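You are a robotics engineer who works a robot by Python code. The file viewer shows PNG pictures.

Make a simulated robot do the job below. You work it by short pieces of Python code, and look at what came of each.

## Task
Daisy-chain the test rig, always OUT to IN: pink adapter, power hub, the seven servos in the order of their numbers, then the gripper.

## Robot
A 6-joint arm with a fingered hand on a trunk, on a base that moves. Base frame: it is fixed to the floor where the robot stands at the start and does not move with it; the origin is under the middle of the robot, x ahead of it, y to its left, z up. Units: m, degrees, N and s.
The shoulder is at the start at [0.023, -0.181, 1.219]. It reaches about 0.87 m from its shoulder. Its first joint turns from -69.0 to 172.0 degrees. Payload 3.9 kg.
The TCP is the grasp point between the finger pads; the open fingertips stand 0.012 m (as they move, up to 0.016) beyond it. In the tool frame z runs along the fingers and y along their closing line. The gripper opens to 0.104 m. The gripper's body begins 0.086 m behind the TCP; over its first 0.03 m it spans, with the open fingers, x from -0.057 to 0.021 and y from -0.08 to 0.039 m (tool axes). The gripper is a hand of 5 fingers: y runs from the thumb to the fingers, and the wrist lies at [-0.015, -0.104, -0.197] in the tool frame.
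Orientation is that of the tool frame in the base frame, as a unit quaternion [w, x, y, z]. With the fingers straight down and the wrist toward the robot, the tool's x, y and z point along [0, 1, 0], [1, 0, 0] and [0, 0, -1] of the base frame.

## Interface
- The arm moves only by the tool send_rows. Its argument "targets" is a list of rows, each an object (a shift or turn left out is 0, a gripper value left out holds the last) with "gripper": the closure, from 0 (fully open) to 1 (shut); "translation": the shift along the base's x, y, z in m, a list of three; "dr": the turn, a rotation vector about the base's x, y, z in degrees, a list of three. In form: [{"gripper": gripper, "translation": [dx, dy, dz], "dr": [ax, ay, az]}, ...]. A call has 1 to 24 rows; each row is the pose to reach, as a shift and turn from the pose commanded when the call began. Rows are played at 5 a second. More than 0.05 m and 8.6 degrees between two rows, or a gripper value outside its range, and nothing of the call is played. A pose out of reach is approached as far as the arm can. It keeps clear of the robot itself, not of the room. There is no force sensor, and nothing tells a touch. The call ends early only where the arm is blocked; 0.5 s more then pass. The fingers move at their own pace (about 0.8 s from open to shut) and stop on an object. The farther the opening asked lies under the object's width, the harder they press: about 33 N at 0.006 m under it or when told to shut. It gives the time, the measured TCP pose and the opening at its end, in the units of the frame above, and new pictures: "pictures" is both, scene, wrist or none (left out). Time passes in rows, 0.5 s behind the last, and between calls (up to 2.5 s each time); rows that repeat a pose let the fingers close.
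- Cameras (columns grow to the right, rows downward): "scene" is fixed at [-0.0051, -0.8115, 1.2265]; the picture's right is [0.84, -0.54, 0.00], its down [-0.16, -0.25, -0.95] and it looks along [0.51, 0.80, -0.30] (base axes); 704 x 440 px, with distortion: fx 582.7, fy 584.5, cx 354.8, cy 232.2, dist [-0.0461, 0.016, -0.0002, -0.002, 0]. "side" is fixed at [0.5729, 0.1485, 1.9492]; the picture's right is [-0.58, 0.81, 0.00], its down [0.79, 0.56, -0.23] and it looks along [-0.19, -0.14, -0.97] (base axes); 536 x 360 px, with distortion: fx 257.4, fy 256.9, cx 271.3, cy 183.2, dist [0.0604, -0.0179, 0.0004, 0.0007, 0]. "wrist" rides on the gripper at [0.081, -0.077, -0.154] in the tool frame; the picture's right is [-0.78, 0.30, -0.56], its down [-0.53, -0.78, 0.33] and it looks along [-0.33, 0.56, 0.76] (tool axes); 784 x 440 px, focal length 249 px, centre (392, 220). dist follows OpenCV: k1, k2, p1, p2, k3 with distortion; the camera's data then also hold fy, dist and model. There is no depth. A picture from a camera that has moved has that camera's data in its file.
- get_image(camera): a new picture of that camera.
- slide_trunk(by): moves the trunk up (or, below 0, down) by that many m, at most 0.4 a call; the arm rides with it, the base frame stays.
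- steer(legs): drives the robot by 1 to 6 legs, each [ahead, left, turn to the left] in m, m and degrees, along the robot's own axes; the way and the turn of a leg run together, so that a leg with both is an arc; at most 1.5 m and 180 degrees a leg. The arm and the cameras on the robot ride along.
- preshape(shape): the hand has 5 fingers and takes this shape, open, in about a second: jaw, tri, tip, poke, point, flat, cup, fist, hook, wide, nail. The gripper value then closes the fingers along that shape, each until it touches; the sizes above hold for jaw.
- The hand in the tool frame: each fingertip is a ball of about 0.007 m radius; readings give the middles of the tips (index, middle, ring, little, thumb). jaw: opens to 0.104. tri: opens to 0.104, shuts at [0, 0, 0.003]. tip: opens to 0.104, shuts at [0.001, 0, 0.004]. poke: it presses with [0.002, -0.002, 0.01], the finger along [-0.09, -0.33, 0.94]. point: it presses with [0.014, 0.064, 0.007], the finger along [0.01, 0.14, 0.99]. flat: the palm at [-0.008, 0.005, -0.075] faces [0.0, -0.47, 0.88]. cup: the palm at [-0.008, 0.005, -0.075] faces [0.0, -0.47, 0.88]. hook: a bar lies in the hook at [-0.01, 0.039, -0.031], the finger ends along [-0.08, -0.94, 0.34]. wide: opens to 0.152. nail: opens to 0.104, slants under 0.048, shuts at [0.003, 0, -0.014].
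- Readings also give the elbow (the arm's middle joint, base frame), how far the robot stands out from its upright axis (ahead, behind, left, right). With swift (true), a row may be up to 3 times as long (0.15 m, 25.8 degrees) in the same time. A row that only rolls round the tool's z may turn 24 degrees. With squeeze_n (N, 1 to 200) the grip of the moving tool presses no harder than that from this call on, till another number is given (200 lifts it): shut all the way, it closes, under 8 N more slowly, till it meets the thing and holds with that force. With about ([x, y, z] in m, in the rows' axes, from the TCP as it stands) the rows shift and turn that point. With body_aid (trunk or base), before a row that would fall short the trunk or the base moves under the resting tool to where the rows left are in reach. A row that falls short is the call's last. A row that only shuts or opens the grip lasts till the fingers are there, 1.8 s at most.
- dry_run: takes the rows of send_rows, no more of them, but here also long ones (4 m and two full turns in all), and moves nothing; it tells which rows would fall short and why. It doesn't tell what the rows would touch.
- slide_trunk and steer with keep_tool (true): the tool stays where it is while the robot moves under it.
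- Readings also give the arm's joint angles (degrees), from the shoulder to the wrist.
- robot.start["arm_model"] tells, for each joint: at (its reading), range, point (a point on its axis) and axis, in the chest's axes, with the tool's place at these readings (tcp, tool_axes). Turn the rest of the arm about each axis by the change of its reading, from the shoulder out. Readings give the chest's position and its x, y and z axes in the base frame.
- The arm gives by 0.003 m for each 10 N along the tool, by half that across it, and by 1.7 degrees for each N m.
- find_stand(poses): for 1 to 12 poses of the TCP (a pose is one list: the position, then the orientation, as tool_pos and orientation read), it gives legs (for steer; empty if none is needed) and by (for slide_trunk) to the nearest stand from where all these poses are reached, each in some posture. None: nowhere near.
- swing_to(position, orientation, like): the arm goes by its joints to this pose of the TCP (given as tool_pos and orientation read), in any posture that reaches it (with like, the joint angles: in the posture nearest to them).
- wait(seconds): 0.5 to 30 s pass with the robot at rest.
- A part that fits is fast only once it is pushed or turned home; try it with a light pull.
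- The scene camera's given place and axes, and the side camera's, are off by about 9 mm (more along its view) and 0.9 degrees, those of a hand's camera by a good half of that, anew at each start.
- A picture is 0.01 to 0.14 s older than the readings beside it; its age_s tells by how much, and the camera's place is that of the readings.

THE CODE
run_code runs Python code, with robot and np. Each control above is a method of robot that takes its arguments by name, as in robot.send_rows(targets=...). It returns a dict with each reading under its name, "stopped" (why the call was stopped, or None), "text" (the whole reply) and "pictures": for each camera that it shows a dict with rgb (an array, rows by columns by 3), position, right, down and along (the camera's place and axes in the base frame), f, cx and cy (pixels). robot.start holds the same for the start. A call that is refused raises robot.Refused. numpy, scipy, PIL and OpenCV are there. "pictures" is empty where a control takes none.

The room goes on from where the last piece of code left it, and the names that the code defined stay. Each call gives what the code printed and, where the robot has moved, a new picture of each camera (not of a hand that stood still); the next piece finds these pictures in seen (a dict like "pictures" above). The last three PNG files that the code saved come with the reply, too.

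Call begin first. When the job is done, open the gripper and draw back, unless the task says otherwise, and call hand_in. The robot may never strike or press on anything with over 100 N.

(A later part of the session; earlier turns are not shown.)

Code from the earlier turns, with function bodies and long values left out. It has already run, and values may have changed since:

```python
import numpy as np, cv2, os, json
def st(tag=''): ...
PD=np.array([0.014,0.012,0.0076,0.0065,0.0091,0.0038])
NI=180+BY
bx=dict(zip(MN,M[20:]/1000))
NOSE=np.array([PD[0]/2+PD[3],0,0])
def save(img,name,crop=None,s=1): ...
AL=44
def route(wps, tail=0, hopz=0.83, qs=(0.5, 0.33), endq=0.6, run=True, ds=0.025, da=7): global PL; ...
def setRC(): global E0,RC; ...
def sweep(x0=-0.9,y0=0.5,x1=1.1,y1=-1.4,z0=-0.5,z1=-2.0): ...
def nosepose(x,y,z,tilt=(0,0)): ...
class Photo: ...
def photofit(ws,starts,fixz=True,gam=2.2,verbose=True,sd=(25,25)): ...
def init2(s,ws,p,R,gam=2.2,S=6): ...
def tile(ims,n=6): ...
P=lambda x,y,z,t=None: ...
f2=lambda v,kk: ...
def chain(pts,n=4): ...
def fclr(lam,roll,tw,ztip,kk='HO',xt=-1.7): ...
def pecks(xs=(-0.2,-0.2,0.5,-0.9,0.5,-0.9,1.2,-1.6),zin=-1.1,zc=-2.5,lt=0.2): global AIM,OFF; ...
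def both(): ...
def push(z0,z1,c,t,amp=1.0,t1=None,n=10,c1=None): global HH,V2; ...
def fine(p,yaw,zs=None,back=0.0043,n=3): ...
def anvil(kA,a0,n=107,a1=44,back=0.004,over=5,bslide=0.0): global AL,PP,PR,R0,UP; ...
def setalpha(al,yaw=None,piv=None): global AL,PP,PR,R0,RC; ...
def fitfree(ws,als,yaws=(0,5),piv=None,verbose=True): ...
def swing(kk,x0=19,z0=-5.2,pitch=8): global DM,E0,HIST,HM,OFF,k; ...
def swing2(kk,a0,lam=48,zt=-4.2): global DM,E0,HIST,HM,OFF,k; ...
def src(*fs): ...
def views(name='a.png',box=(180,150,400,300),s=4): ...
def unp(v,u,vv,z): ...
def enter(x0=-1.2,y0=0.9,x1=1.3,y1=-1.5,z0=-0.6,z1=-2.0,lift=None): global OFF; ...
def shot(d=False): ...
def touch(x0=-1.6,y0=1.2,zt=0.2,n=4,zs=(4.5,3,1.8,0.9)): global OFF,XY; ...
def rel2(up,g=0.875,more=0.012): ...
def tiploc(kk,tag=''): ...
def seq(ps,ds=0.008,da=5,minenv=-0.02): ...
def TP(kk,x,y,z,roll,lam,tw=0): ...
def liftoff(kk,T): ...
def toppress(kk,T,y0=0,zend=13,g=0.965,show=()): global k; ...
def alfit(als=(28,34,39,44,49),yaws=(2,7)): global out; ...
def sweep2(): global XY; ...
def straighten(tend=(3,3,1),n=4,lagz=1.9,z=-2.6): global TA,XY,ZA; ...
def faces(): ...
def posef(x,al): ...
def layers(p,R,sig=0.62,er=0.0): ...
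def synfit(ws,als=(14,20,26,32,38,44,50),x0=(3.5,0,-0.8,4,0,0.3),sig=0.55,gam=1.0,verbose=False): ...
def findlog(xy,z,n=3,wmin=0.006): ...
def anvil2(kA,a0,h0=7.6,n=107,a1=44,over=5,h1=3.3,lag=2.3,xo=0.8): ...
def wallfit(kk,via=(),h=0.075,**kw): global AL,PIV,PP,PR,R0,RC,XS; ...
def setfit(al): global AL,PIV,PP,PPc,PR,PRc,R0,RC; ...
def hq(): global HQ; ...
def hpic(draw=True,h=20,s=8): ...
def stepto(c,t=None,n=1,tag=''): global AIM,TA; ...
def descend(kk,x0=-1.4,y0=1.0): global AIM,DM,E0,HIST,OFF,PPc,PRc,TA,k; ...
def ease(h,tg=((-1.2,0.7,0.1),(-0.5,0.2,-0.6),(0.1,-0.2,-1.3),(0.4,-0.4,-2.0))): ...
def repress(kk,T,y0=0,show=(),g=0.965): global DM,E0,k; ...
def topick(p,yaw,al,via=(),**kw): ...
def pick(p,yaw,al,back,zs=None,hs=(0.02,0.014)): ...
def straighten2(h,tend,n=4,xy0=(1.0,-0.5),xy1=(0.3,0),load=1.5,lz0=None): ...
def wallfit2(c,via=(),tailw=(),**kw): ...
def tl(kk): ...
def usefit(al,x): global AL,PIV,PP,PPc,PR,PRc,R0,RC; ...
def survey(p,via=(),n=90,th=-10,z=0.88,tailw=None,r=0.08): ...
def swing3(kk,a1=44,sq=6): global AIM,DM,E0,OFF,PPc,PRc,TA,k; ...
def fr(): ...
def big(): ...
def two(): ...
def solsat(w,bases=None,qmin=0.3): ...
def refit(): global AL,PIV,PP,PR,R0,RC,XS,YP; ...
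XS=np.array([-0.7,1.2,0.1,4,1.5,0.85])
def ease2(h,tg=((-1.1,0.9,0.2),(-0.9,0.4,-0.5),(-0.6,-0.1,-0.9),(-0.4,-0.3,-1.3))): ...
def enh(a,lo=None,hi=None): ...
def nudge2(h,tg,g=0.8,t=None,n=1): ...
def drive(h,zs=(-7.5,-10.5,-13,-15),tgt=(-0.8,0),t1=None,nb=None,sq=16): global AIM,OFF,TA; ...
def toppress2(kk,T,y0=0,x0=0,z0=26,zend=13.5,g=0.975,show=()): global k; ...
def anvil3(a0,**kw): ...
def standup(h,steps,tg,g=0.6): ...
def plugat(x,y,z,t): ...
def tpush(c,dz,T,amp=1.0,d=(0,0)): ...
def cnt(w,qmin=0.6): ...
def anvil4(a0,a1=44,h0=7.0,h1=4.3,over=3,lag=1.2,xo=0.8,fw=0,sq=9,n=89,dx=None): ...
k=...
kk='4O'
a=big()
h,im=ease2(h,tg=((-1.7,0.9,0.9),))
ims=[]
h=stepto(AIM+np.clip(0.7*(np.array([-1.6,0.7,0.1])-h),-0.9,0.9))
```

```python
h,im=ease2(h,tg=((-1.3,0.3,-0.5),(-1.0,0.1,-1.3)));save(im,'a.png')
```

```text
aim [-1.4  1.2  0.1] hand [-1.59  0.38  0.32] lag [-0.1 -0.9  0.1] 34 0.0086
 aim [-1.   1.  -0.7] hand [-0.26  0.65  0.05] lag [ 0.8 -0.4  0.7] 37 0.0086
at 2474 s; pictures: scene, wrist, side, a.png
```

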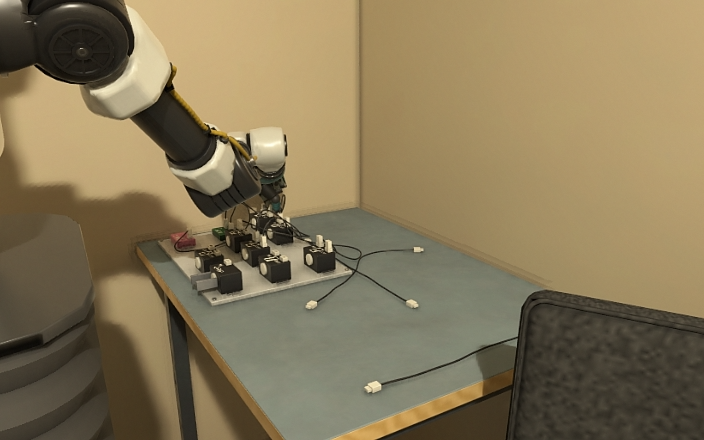

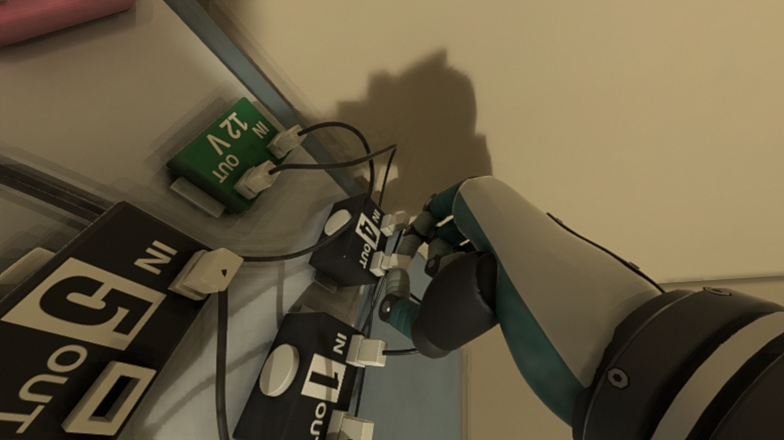

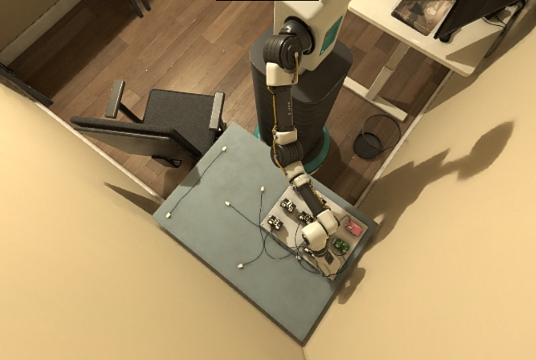

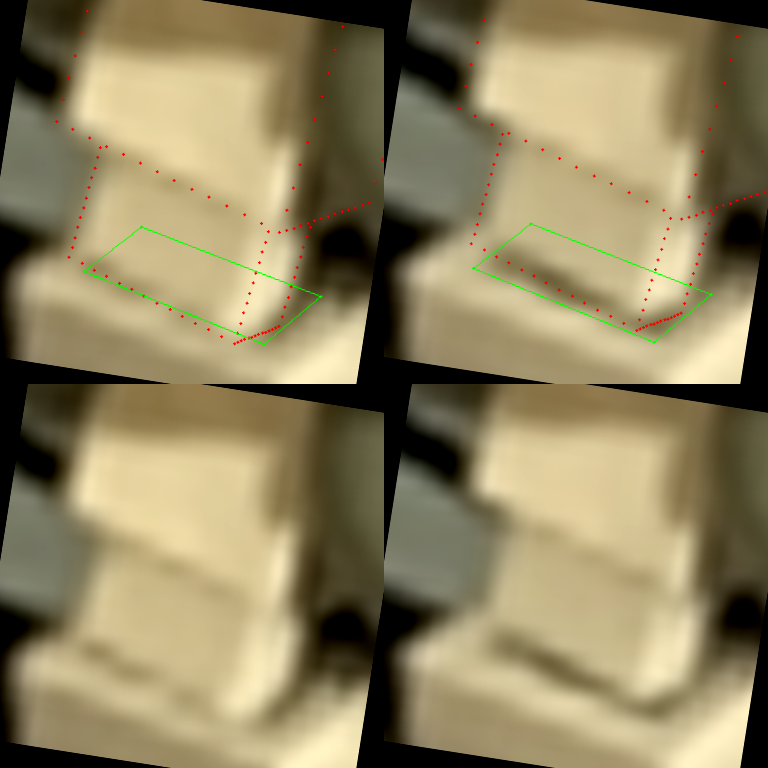

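```python
print(bx,NOSE,PD)
ims=[]
h=stepto(AIM+[-0.4,-0.8,0.2]);ims.append(big())
h=stepto(AIM+[0,-0.4,-0.4]);ims.append(big())
save(np.hstack(ims),'a.png')
```

```text
{'ts': np.float64(0.8441225708715521), 'th': np.float64(0.821956135112533), 'tl': np.float64(0.8244313641284691), 'tg': np.float64(0.844033548210415), 'dx': np.float64(0.03895852736205135), 'dy': np.float64(0.05882759863704697), 'ox': np.float64(0.0108432759466865), 'hs': np.float64(0.01795785334337481), 'sx': np.float64(0.009586837152747213), 'sy': np.float64(0.014253918075470091), 'sh': np.float64(0.006685513097624448), 'hx': np.float64(0.004526140230823886), 'hy': np.float64(0.009767793099062795), 'l0': np.float64(-0.01729580989969196), 'l1': np.float64(0.0071593345909634456), 'ly': np.float64(0.008364152437026885), 'bx0': np.float64(-0.035460096722538706), 'bx1': np.float64(0.23282394762084477), 'by0': np.float64(-0.3311010773791035), 'by1': np.float64(0.04966761064488472), 'bz': np.float64(0.8066636808873744), 'lox': np.float64(0.0108432759466865)} [0.0135 0.     0.    ] [0.014  0.012  0.0076 0.0065 0.0091 0.0038]
 aim [-1.4  0.2 -0.5] hand [-0.72 -0.26 -0.53] lag [ 0.7 -0.5 -0.1] 37 0.0086
 aim [-1.4 -0.2 -0.9] hand [-0.22 -0.74 -0.23] lag [ 1.2 -0.6  0.6] 36 0.0085
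at 2476 s; pictures: scene, wrist, side, a.png
```

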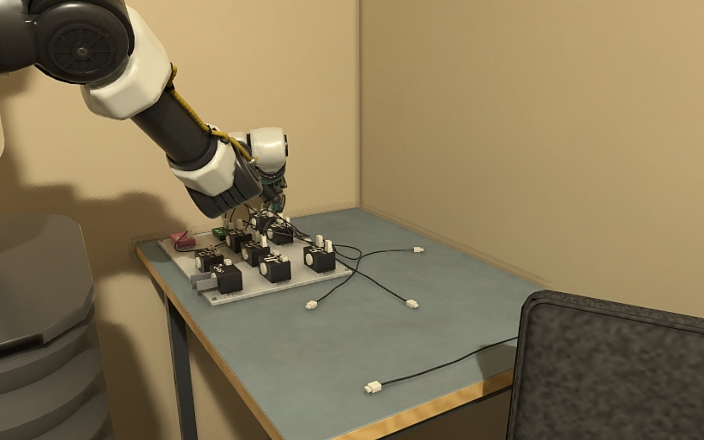

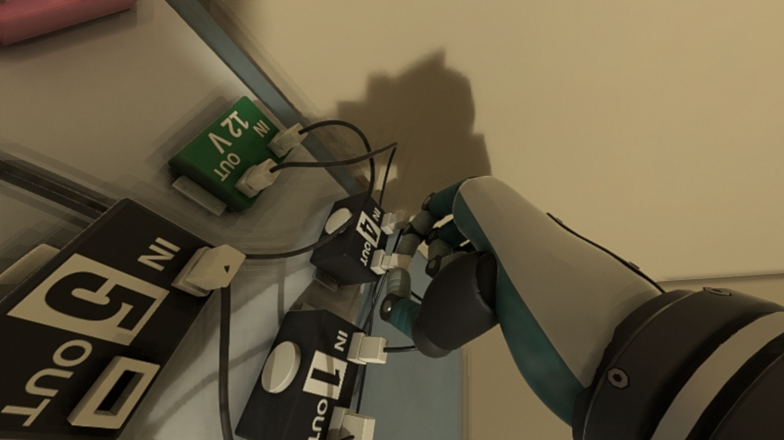

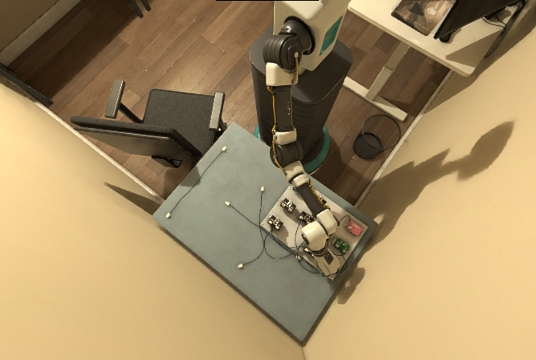

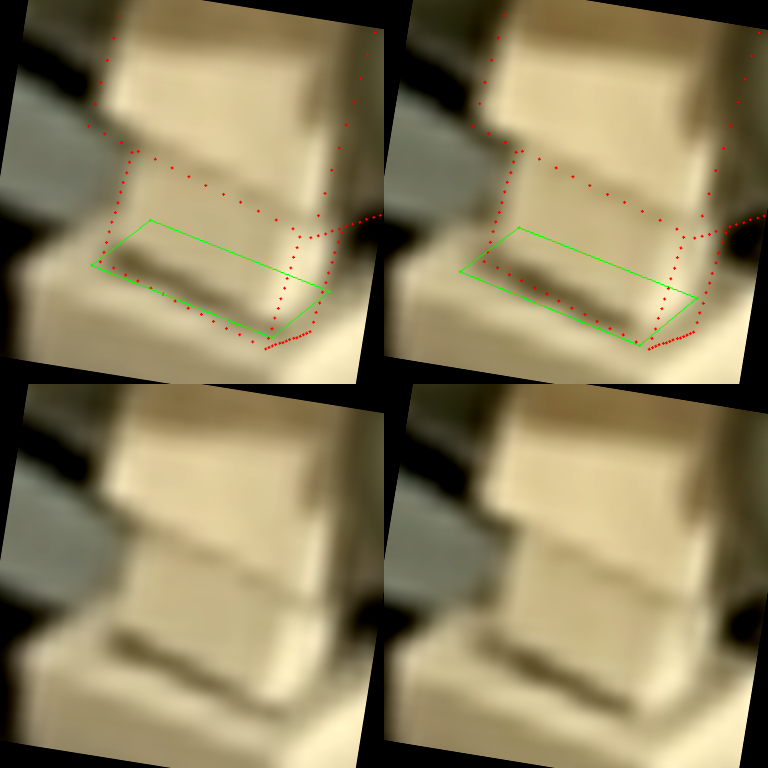

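```python
h,im=standup(h,(((5.5,14,0),-0.9),((4.5,10,0),-0.9)),(-1.0,0.0));save(im,'a.png')
```

```text
aim [-1.9  0.3 -1.8] hand [-0.28 -0.9  -0.57] lag [ 1.6 -1.2  1.2] 41 0.0086
 aim [-2.3  0.8 -2.7] hand [-0.46 -0.76 -0.51] lag [ 1.9 -1.6  2.1] 35 0.0085
at 2477 s; pictures: scene, wrist, side, a.png
```

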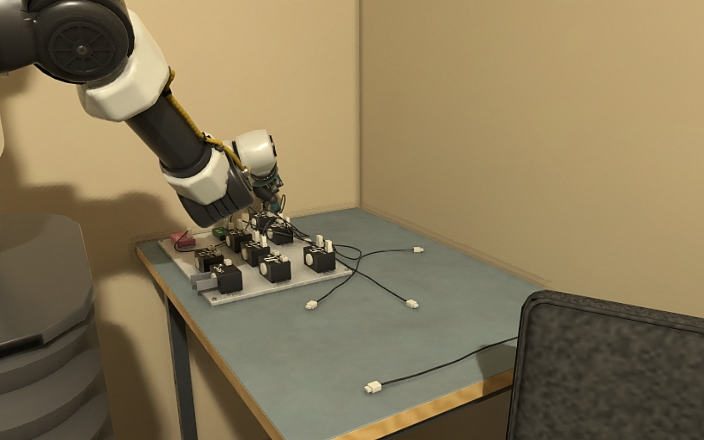

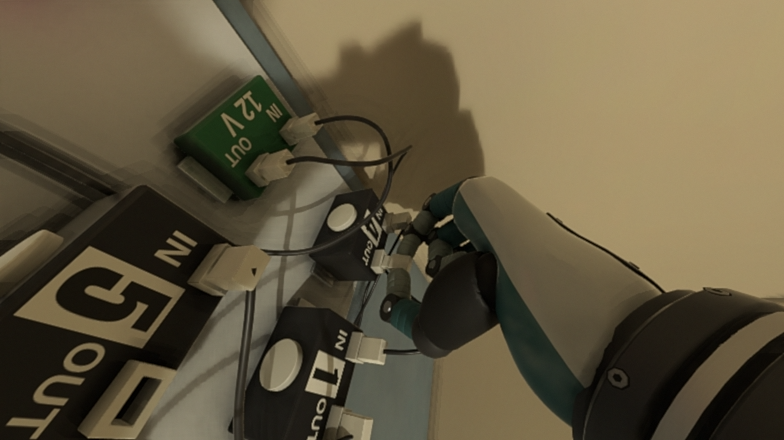

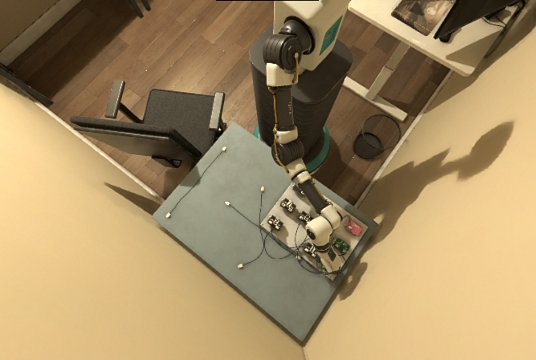

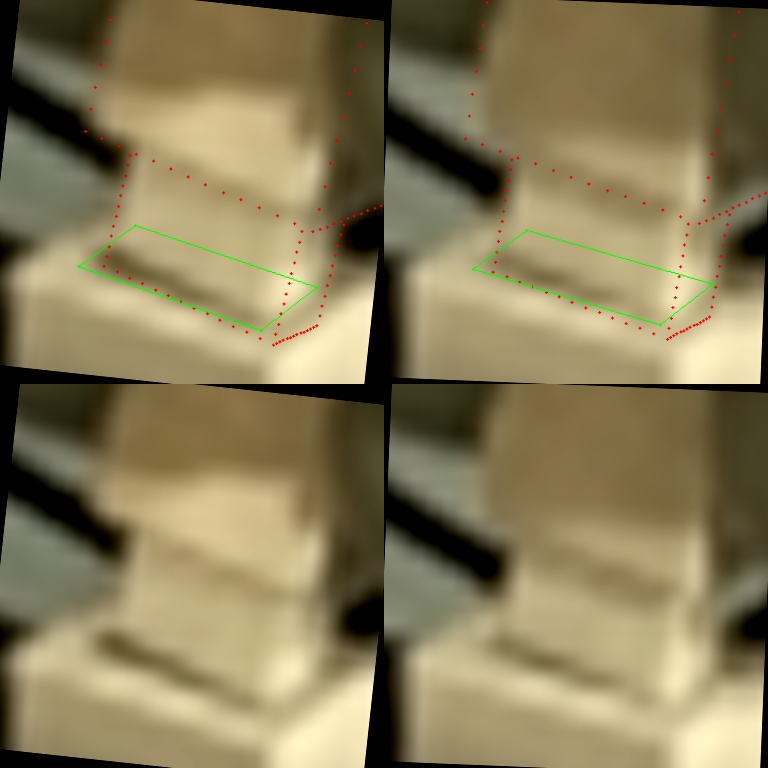

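```python
ims=[]
h=stepto(AIM+[0.5,0.1,2.0],(5.5,13,0),n=2);ims.append(big())
h=stepto(AIM+[0.0,0.4,0.2]);ims.append(big())
save(np.hstack(ims),'a.png')
```

```text
aim [-1.8  0.9 -0.7] hand [-0.73 -0.48 -0.91] lag [ 1.1 -1.3 -0.3] 38 0.0083
 aim [-1.8  1.3 -0.5] hand [-0.71 -0.44 -0.88] lag [ 1.1 -1.7 -0.4] 38 0.0083
at 2479 s; pictures: scene, wrist, side, a.png
```

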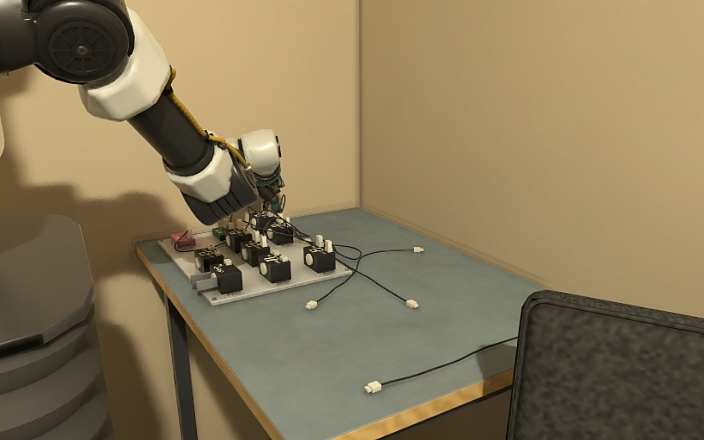

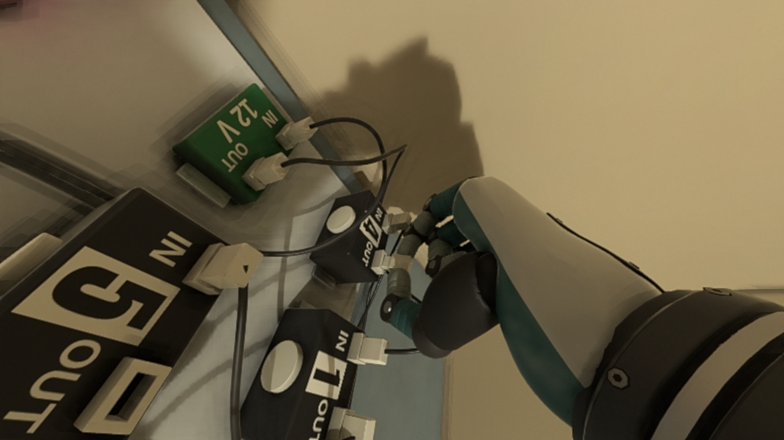

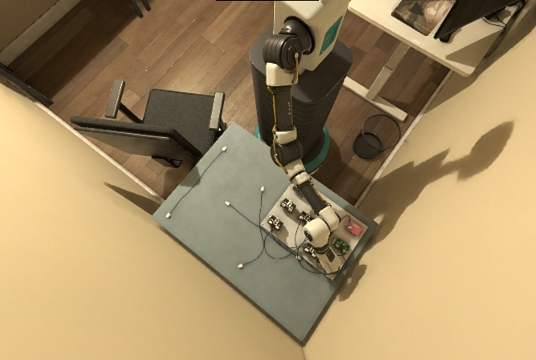

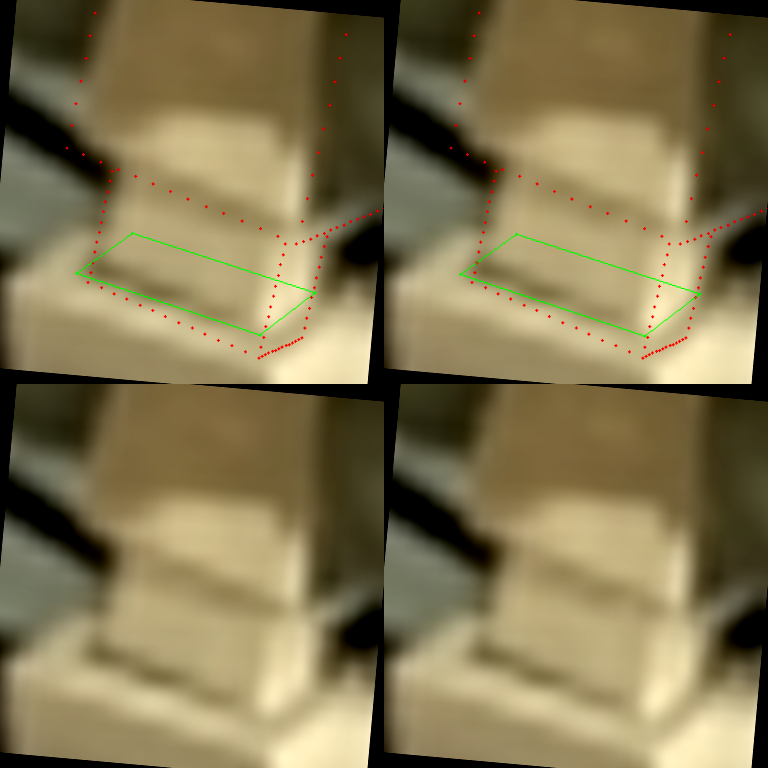

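```python
ims=[]
h=stepto(AIM+[0.0,0.6,0.0]);ims.append(big())
h=stepto(AIM+[0.0,0.4,-0.6]);ims.append(big())
save(np.hstack(ims),'a.png')
```

```text
aim [-1.8  1.9 -0.5] hand [-0.74  0.2  -0.7 ] lag [ 1.1 -1.6 -0.3] 38 0.0082
 aim [-1.8  2.3 -1.1] hand [-0.41  0.52 -0.71] lag [ 1.4 -1.7  0.3] 38 0.0082
at 2480 s; pictures: scene, wrist, side, a.png
```

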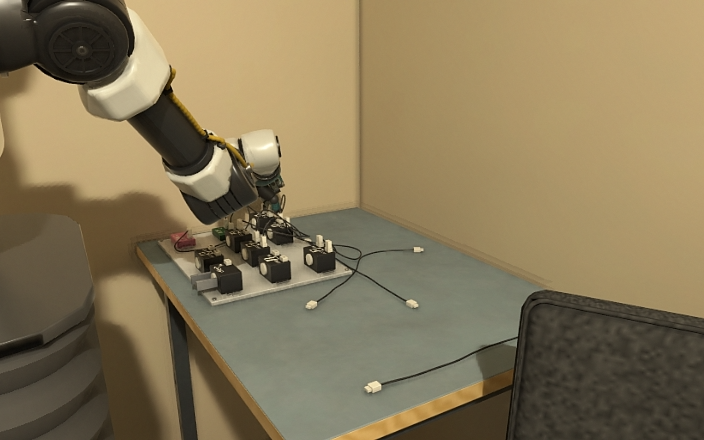

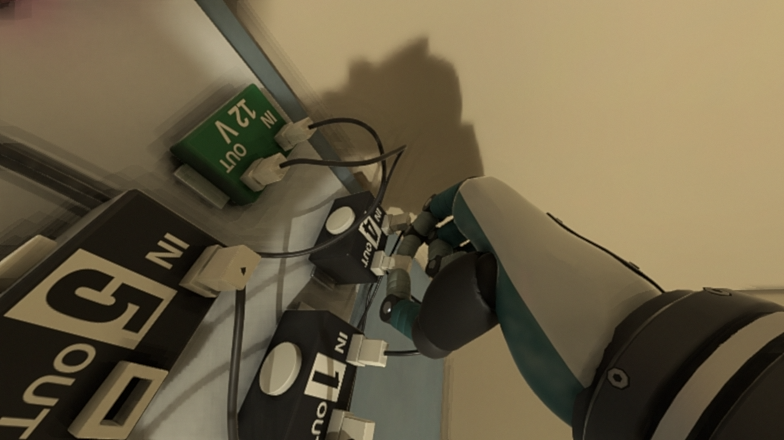

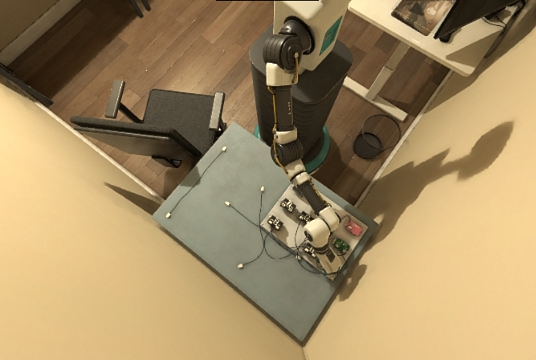

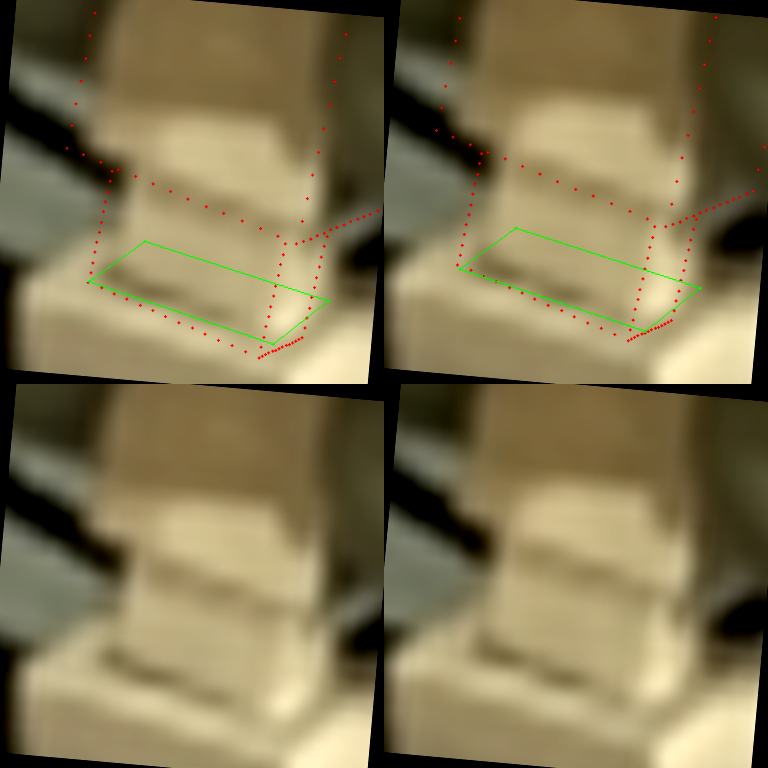

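```python
ims=[]
h=stepto([-2.4,1.5,-1.6],(4.5,11,5),n=3);ims.append(big())
h=stepto([-2.4,1.5,-1.8],(4.5,11,-5),n=5);ims.append(big())
h=stepto([-2.4,1.5,-2.0],(4.0,9,0),n=3);ims.append(big())
save(np.hstack(ims),'a.png')
```

```text
aim [-2.4  1.5 -1.6] hand [-0.7   0.55 -0.62] lag [ 1.7 -1.   1. ] 40 0.0082
 aim [-2.4  1.5 -1.8] hand [-1.52  0.81 -0.32] lag [ 0.9 -0.7  1.5] 33 0.0081
 aim [-2.4  1.5 -2. ] hand [-1.77  0.27 -0.51] lag [ 0.6 -1.3  1.5] 32 0.0082
at 2483 s; pictures: scene, wrist, side, a.png
```

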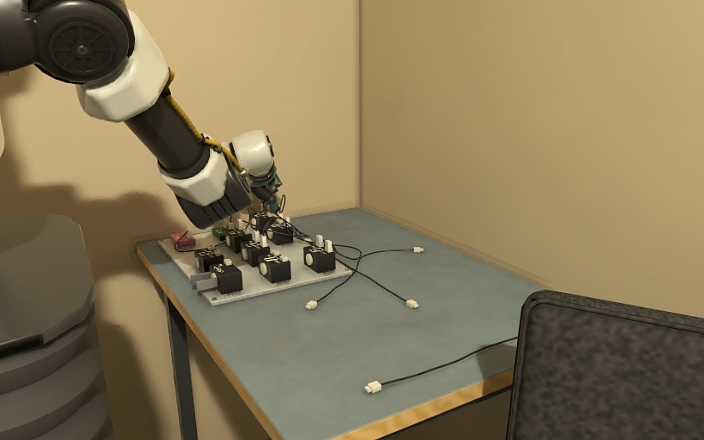

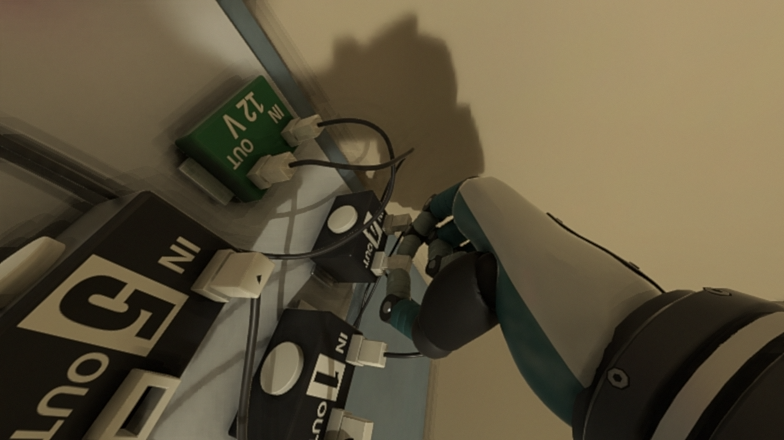

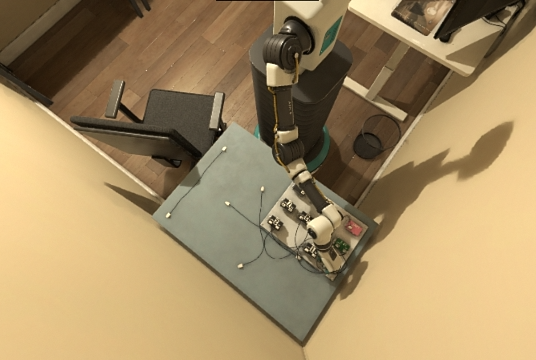

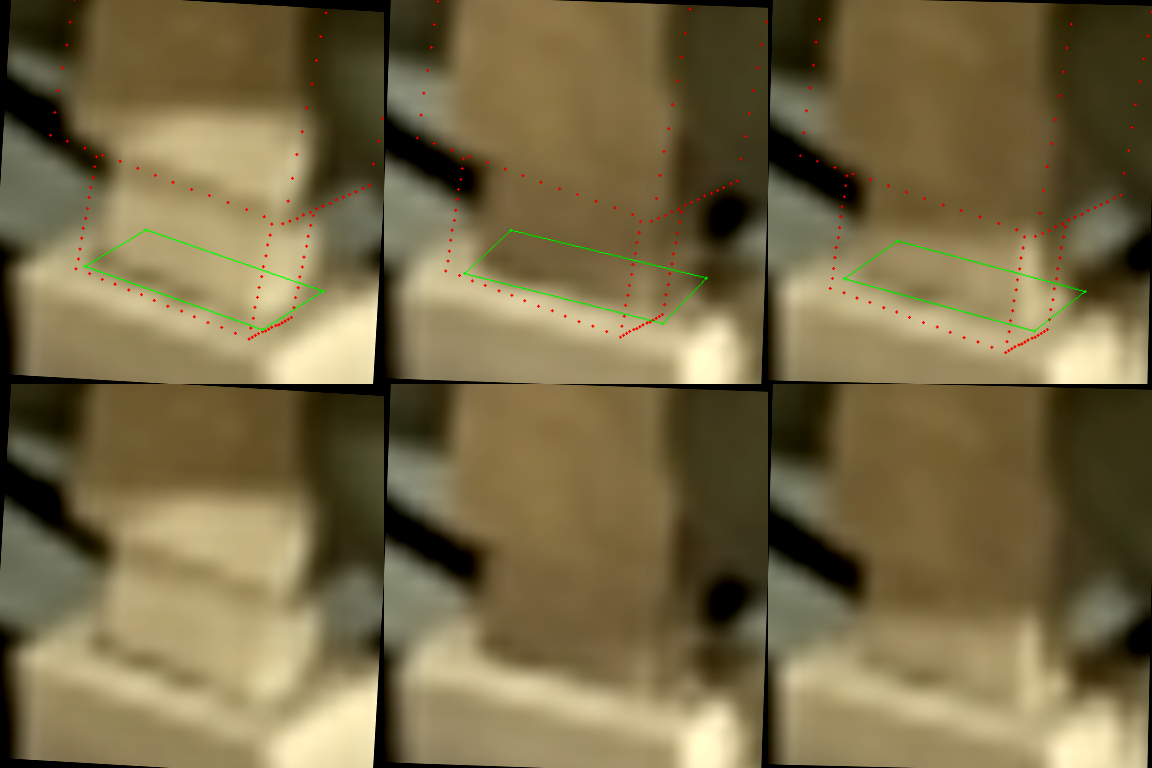

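```python
h=stepto([-2.4,1.3,-3.0],(3.5,6,0),n=3);a=big()
h=stepto([-2.4,1.3,-4.0],(3.0,3,0),n=3);b=big()
save(np.hstack([a,b,np.vstack([cv2.resize(hpic(False,45,5),(384,384)),cv2.resize(f2(HQ['v'],k),(384,384))])]),'a.png')
```

```text
aim [-2.4  1.3 -3. ] hand [-0.98  0.37 -0.58] lag [ 1.4 -1.   2.4] 28 0.0082
 aim [-2.4  1.3 -4. ] hand [-1.39  0.07 -0.38] lag [ 1.  -1.2  3.6] 26 0.0082
at 2485 s; pictures: scene, wrist, side, a.png
```

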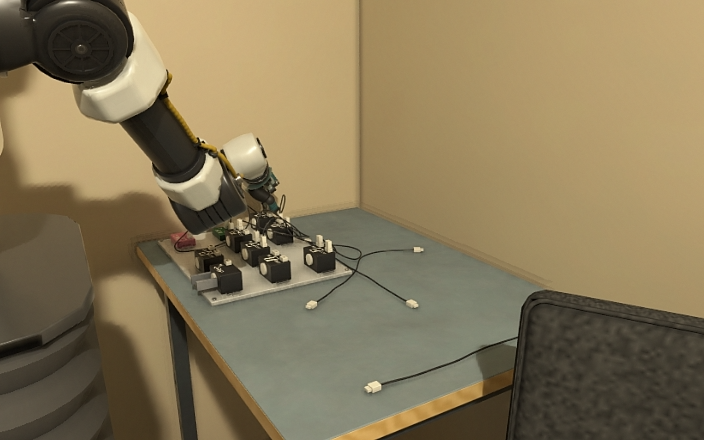

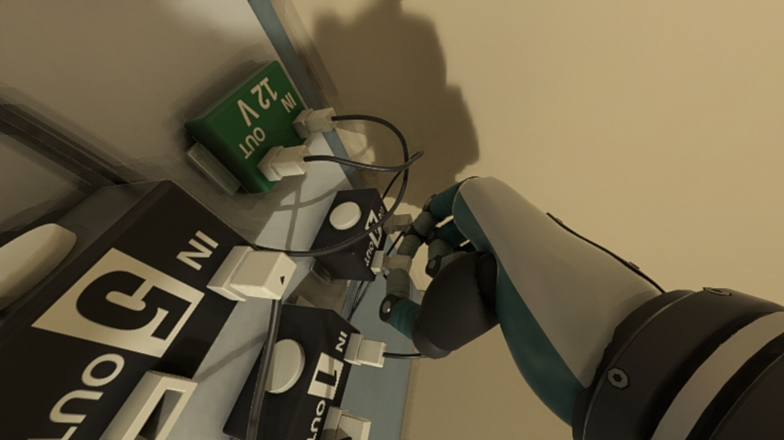

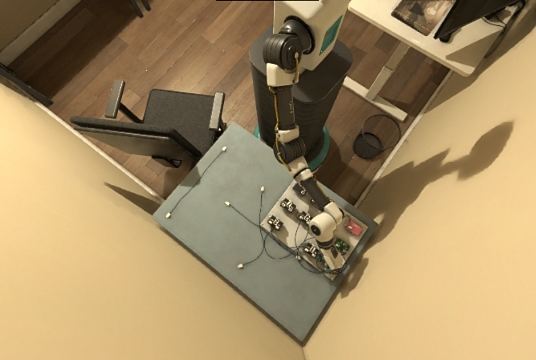

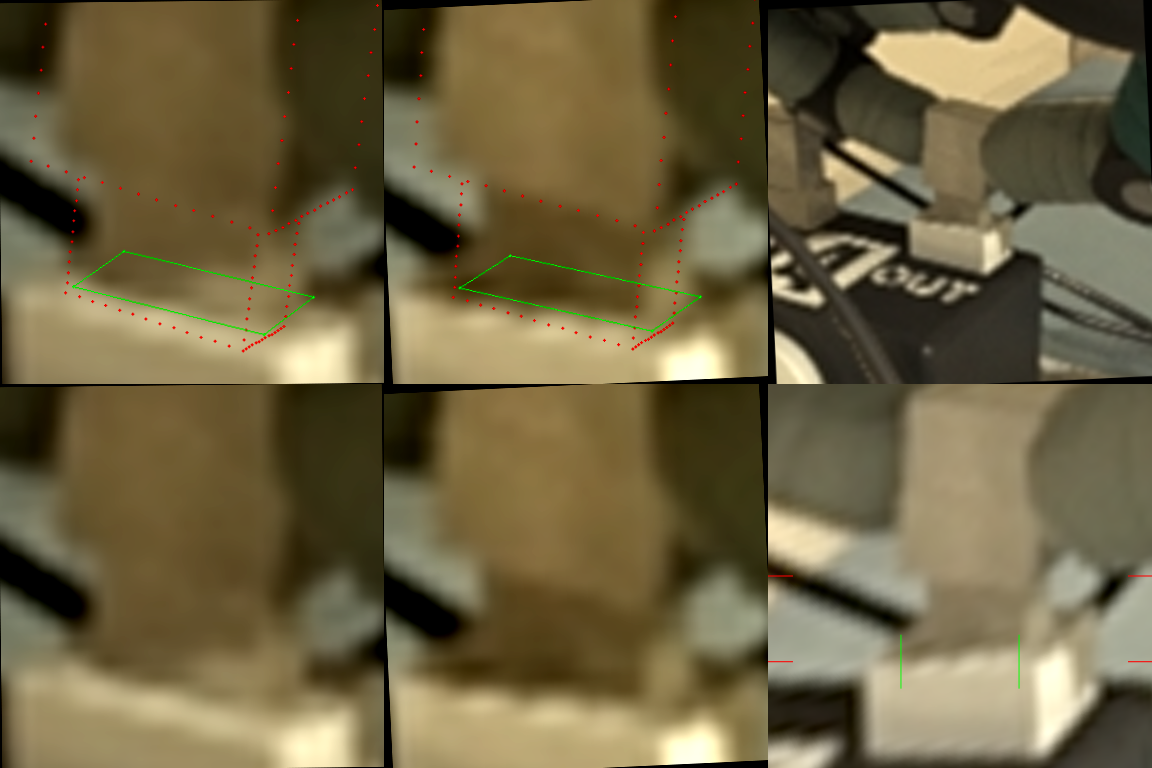

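```python
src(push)
h,im=drive(h,zs=(-5.5,),tgt=(-1.8,0.2),t1=(2.5,2,0),sq=12);save(np.hstack([im,cv2.resize(hpic(False,45,5),(362,362))]),'a.png')
```

```text
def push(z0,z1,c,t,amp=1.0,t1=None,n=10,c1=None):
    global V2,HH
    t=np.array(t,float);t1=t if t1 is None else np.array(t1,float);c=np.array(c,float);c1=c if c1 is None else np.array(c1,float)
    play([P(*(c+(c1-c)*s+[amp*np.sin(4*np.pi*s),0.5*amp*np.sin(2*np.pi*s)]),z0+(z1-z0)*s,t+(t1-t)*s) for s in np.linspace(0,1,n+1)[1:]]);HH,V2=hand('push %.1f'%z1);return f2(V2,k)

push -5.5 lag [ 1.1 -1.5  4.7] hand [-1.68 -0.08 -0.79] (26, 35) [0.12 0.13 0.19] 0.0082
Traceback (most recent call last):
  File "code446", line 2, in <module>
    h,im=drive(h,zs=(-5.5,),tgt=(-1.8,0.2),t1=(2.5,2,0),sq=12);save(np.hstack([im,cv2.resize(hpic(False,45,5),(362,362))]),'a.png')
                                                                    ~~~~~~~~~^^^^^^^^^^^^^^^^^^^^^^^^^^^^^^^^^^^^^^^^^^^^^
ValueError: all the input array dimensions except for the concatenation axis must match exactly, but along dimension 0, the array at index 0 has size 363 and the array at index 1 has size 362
at 2488 s; pictures: scene, wrist, side
```

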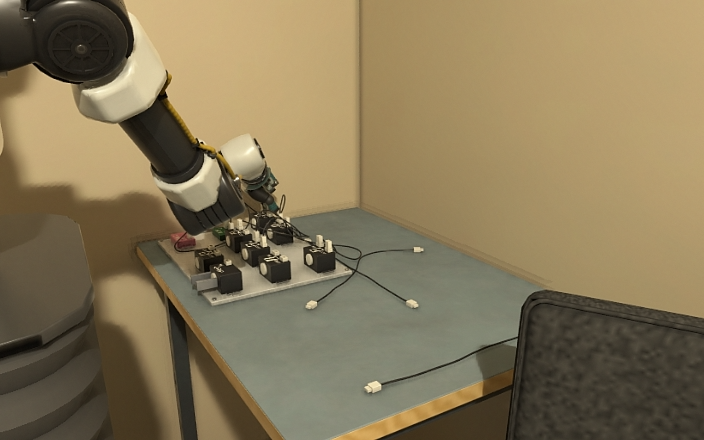

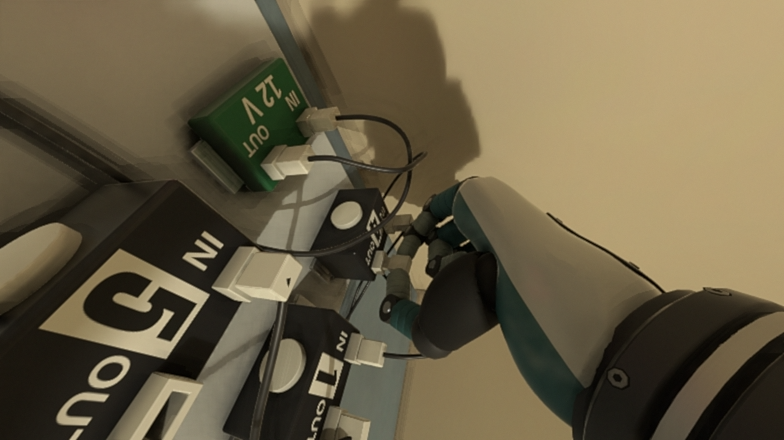

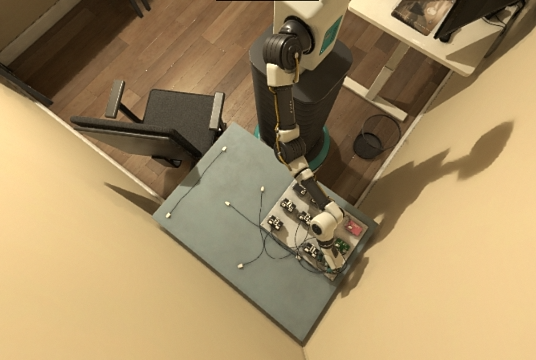

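```python
h=hq();print(h,HQ['lag'])
save(np.hstack([big(),np.vstack([cv2.resize(hpic(False,45,5),(384,384)),cv2.resize(enh(f2(HQ['v'],k)),(384,384))])]),'a.png')
```

```text
[-1.6846 -0.0767 -0.7869] [ 1.08   -1.5101  4.7264]
at 2488 s; pictures: a.png
```

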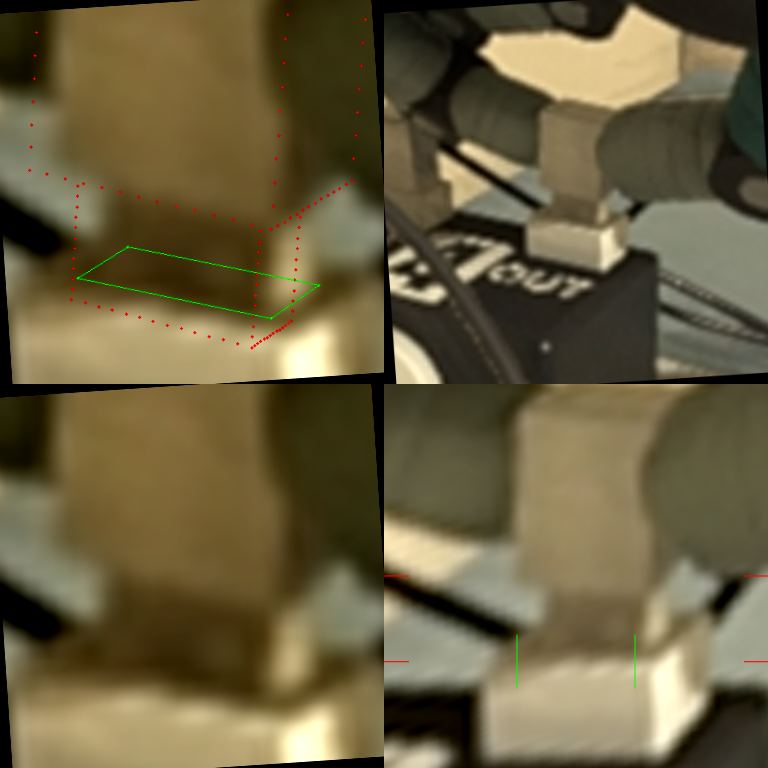

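```python
h,im=drive(h,zs=(-8,-10),tgt=(-1.6,0.2),t1=(2.5,1.5,0),sq=12,nb='4I');save(im,'a.png')
```

```text
push -8.0 lag [ 1.2 -1.5  6.8] hand [-1.48  0.16 -1.15] (26, 35) [0.12 0.13 0.19] 0.0083
push -10.0 lag [ 1.3 -1.3  8.6] hand [-1.52  0.39 -1.36] (26, 35) [0.12 0.13 0.2 ] 0.0083
at 2492 s; pictures: scene, wrist, side, a.png
```

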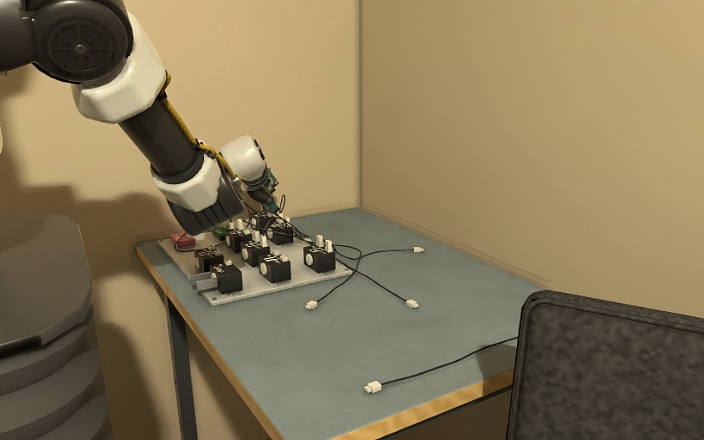

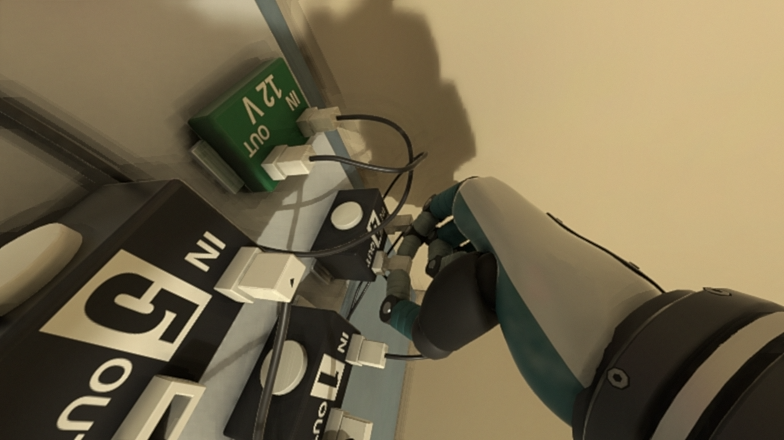

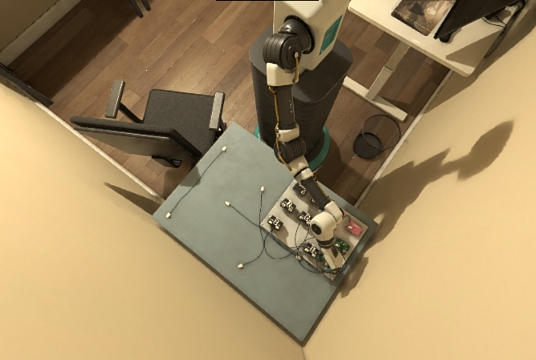

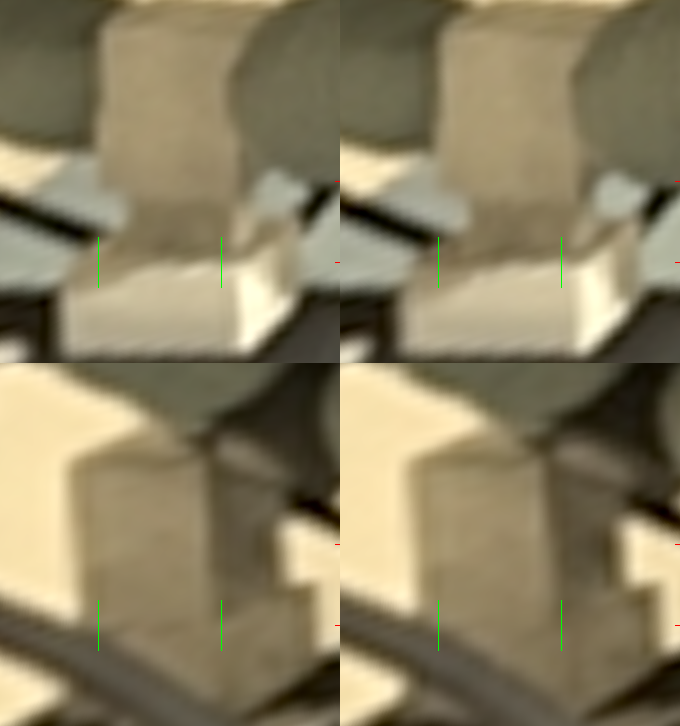

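```python
h=stepto([AIM[0]+0.3,AIM[1],-4.0],n=3)
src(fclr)
r,v2=tiploc(k)
for lam in (15,25,38,48,56):
    print(lam,[[round(float(np.ravel(fclr(lam,roll,0,zt,'4O',-1))[0]),1) for zt in (14,11,8)] for roll in (2.5,6,9)])
```

```text
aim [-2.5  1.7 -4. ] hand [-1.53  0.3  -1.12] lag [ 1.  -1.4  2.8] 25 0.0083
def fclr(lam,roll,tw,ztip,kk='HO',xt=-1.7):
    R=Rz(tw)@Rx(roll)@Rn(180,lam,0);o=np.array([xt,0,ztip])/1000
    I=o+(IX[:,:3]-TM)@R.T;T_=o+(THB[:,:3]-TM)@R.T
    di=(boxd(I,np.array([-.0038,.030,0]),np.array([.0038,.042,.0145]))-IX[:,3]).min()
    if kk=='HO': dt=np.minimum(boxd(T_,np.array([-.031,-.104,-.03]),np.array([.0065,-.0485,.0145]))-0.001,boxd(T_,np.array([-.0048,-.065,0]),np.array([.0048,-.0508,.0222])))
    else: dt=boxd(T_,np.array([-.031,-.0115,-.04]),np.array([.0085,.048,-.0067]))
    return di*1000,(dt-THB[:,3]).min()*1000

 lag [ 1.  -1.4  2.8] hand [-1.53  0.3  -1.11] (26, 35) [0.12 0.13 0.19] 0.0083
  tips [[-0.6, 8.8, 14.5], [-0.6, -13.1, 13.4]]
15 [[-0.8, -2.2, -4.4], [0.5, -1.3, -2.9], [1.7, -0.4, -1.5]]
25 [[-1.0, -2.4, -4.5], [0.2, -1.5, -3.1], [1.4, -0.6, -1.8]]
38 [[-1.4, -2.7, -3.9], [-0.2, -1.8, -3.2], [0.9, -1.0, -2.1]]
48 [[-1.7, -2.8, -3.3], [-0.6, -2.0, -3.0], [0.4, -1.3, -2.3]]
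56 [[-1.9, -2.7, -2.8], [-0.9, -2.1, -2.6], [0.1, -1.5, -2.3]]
at 2493 s; pictures: scene, wrist, side
```

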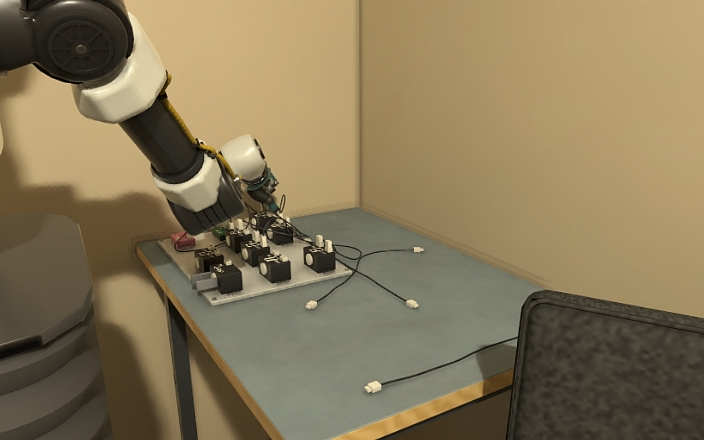

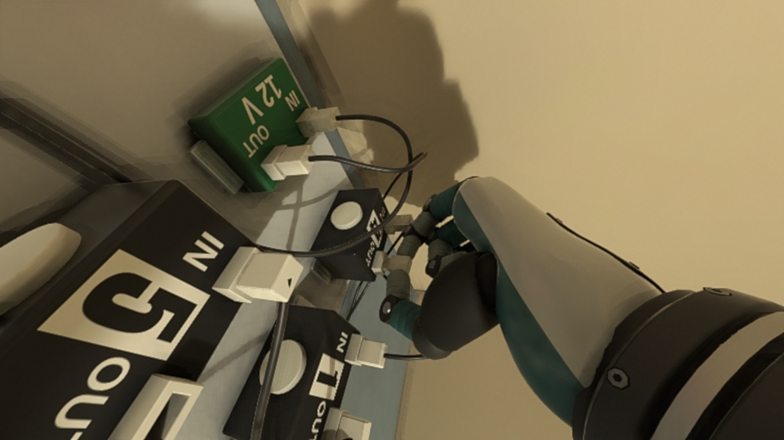

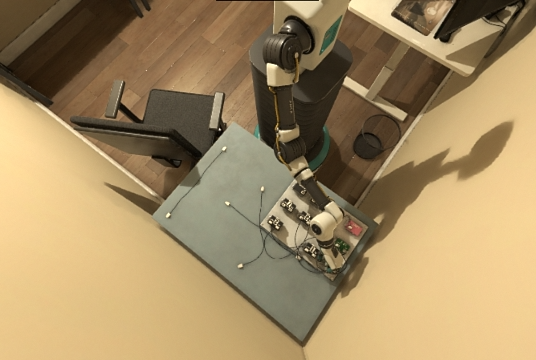

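```python
h=stepto([AIM[0],1.4,-4.0],(6,2,0),n=3);h=stepto([AIM[0],1.4,-4.2],(9,2,0),n=3);a=two()
h,im=drive(h,zs=(-6.5,-9),tgt=(-1.6,0.3),t1=(9,1.5,0),sq=12,nb='4I');save(np.hstack([a,im]),'a.png')
```

```text
aim [-2.5  1.4 -4. ] hand [-1.39  0.85 -1.64] lag [ 1.1 -0.5  2.3] 23 0.0083
 aim [-2.5  1.4 -4.2] hand [-2.08  0.59 -1.96] lag [ 0.4 -0.7  2.2] 23 0.0084
push -6.5 lag [ 0.2 -1.   3.1] hand [-1.88  0.23 -3.42] (22, 32) [0.15 0.14 0.18] 0.0081
push -9.0 lag [ 0.6 -0.9  4.7] hand [-1.22  0.34 -4.25] (24, 32) [0.14 0.12 0.17] 0.0086
at 2500 s; pictures: scene, wrist, side, a.png
```

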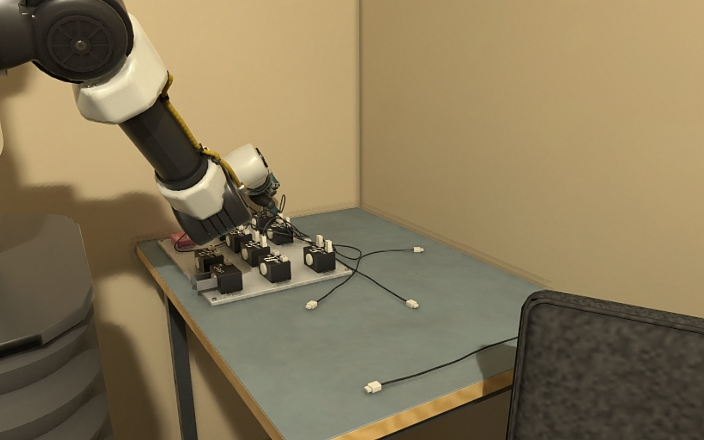

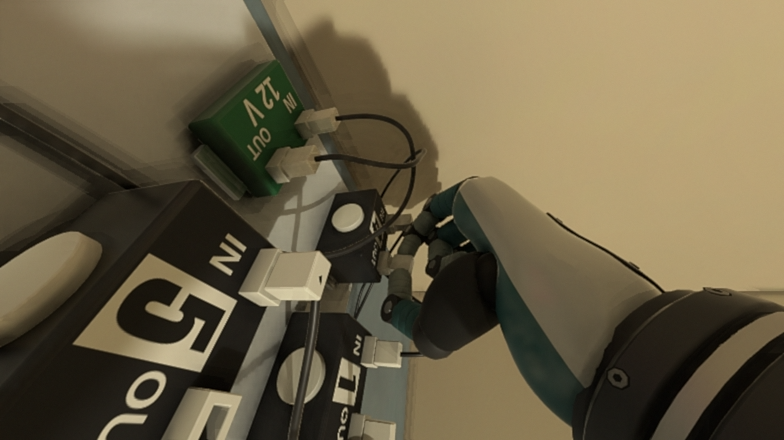

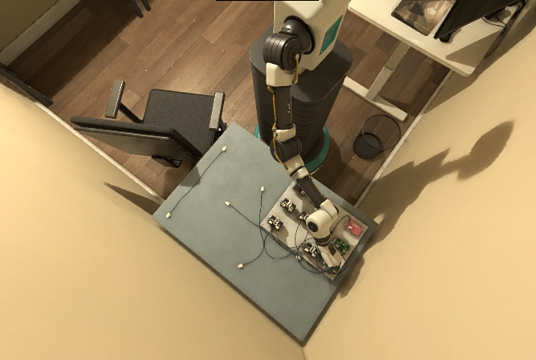

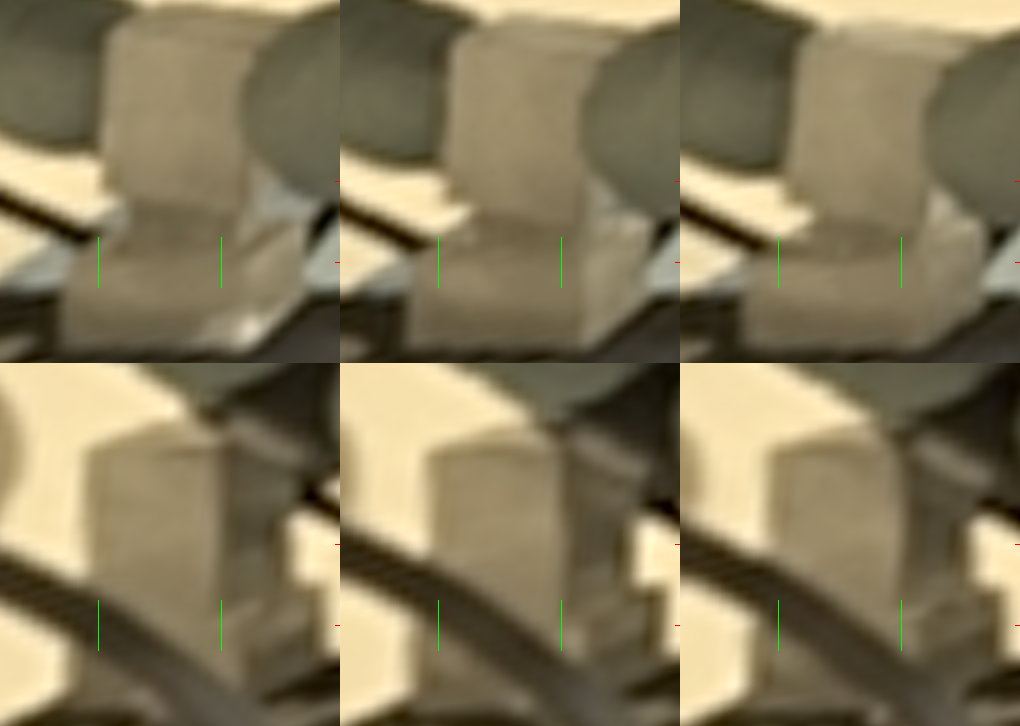

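```python
h,im=drive(h,zs=(-11,),tgt=(-1.4,0.8),t1=(8,1.5,0),sq=12,nb='4I');save(im,'a.png')
```

```text
push -11.0 lag [ 1.  -1.5  6.4] hand [-1.03  0.12 -4.56] (22, 31) [0.14 0.13 0.18] 0.0086
at 2502 s; pictures: scene, wrist, side, a.png
```

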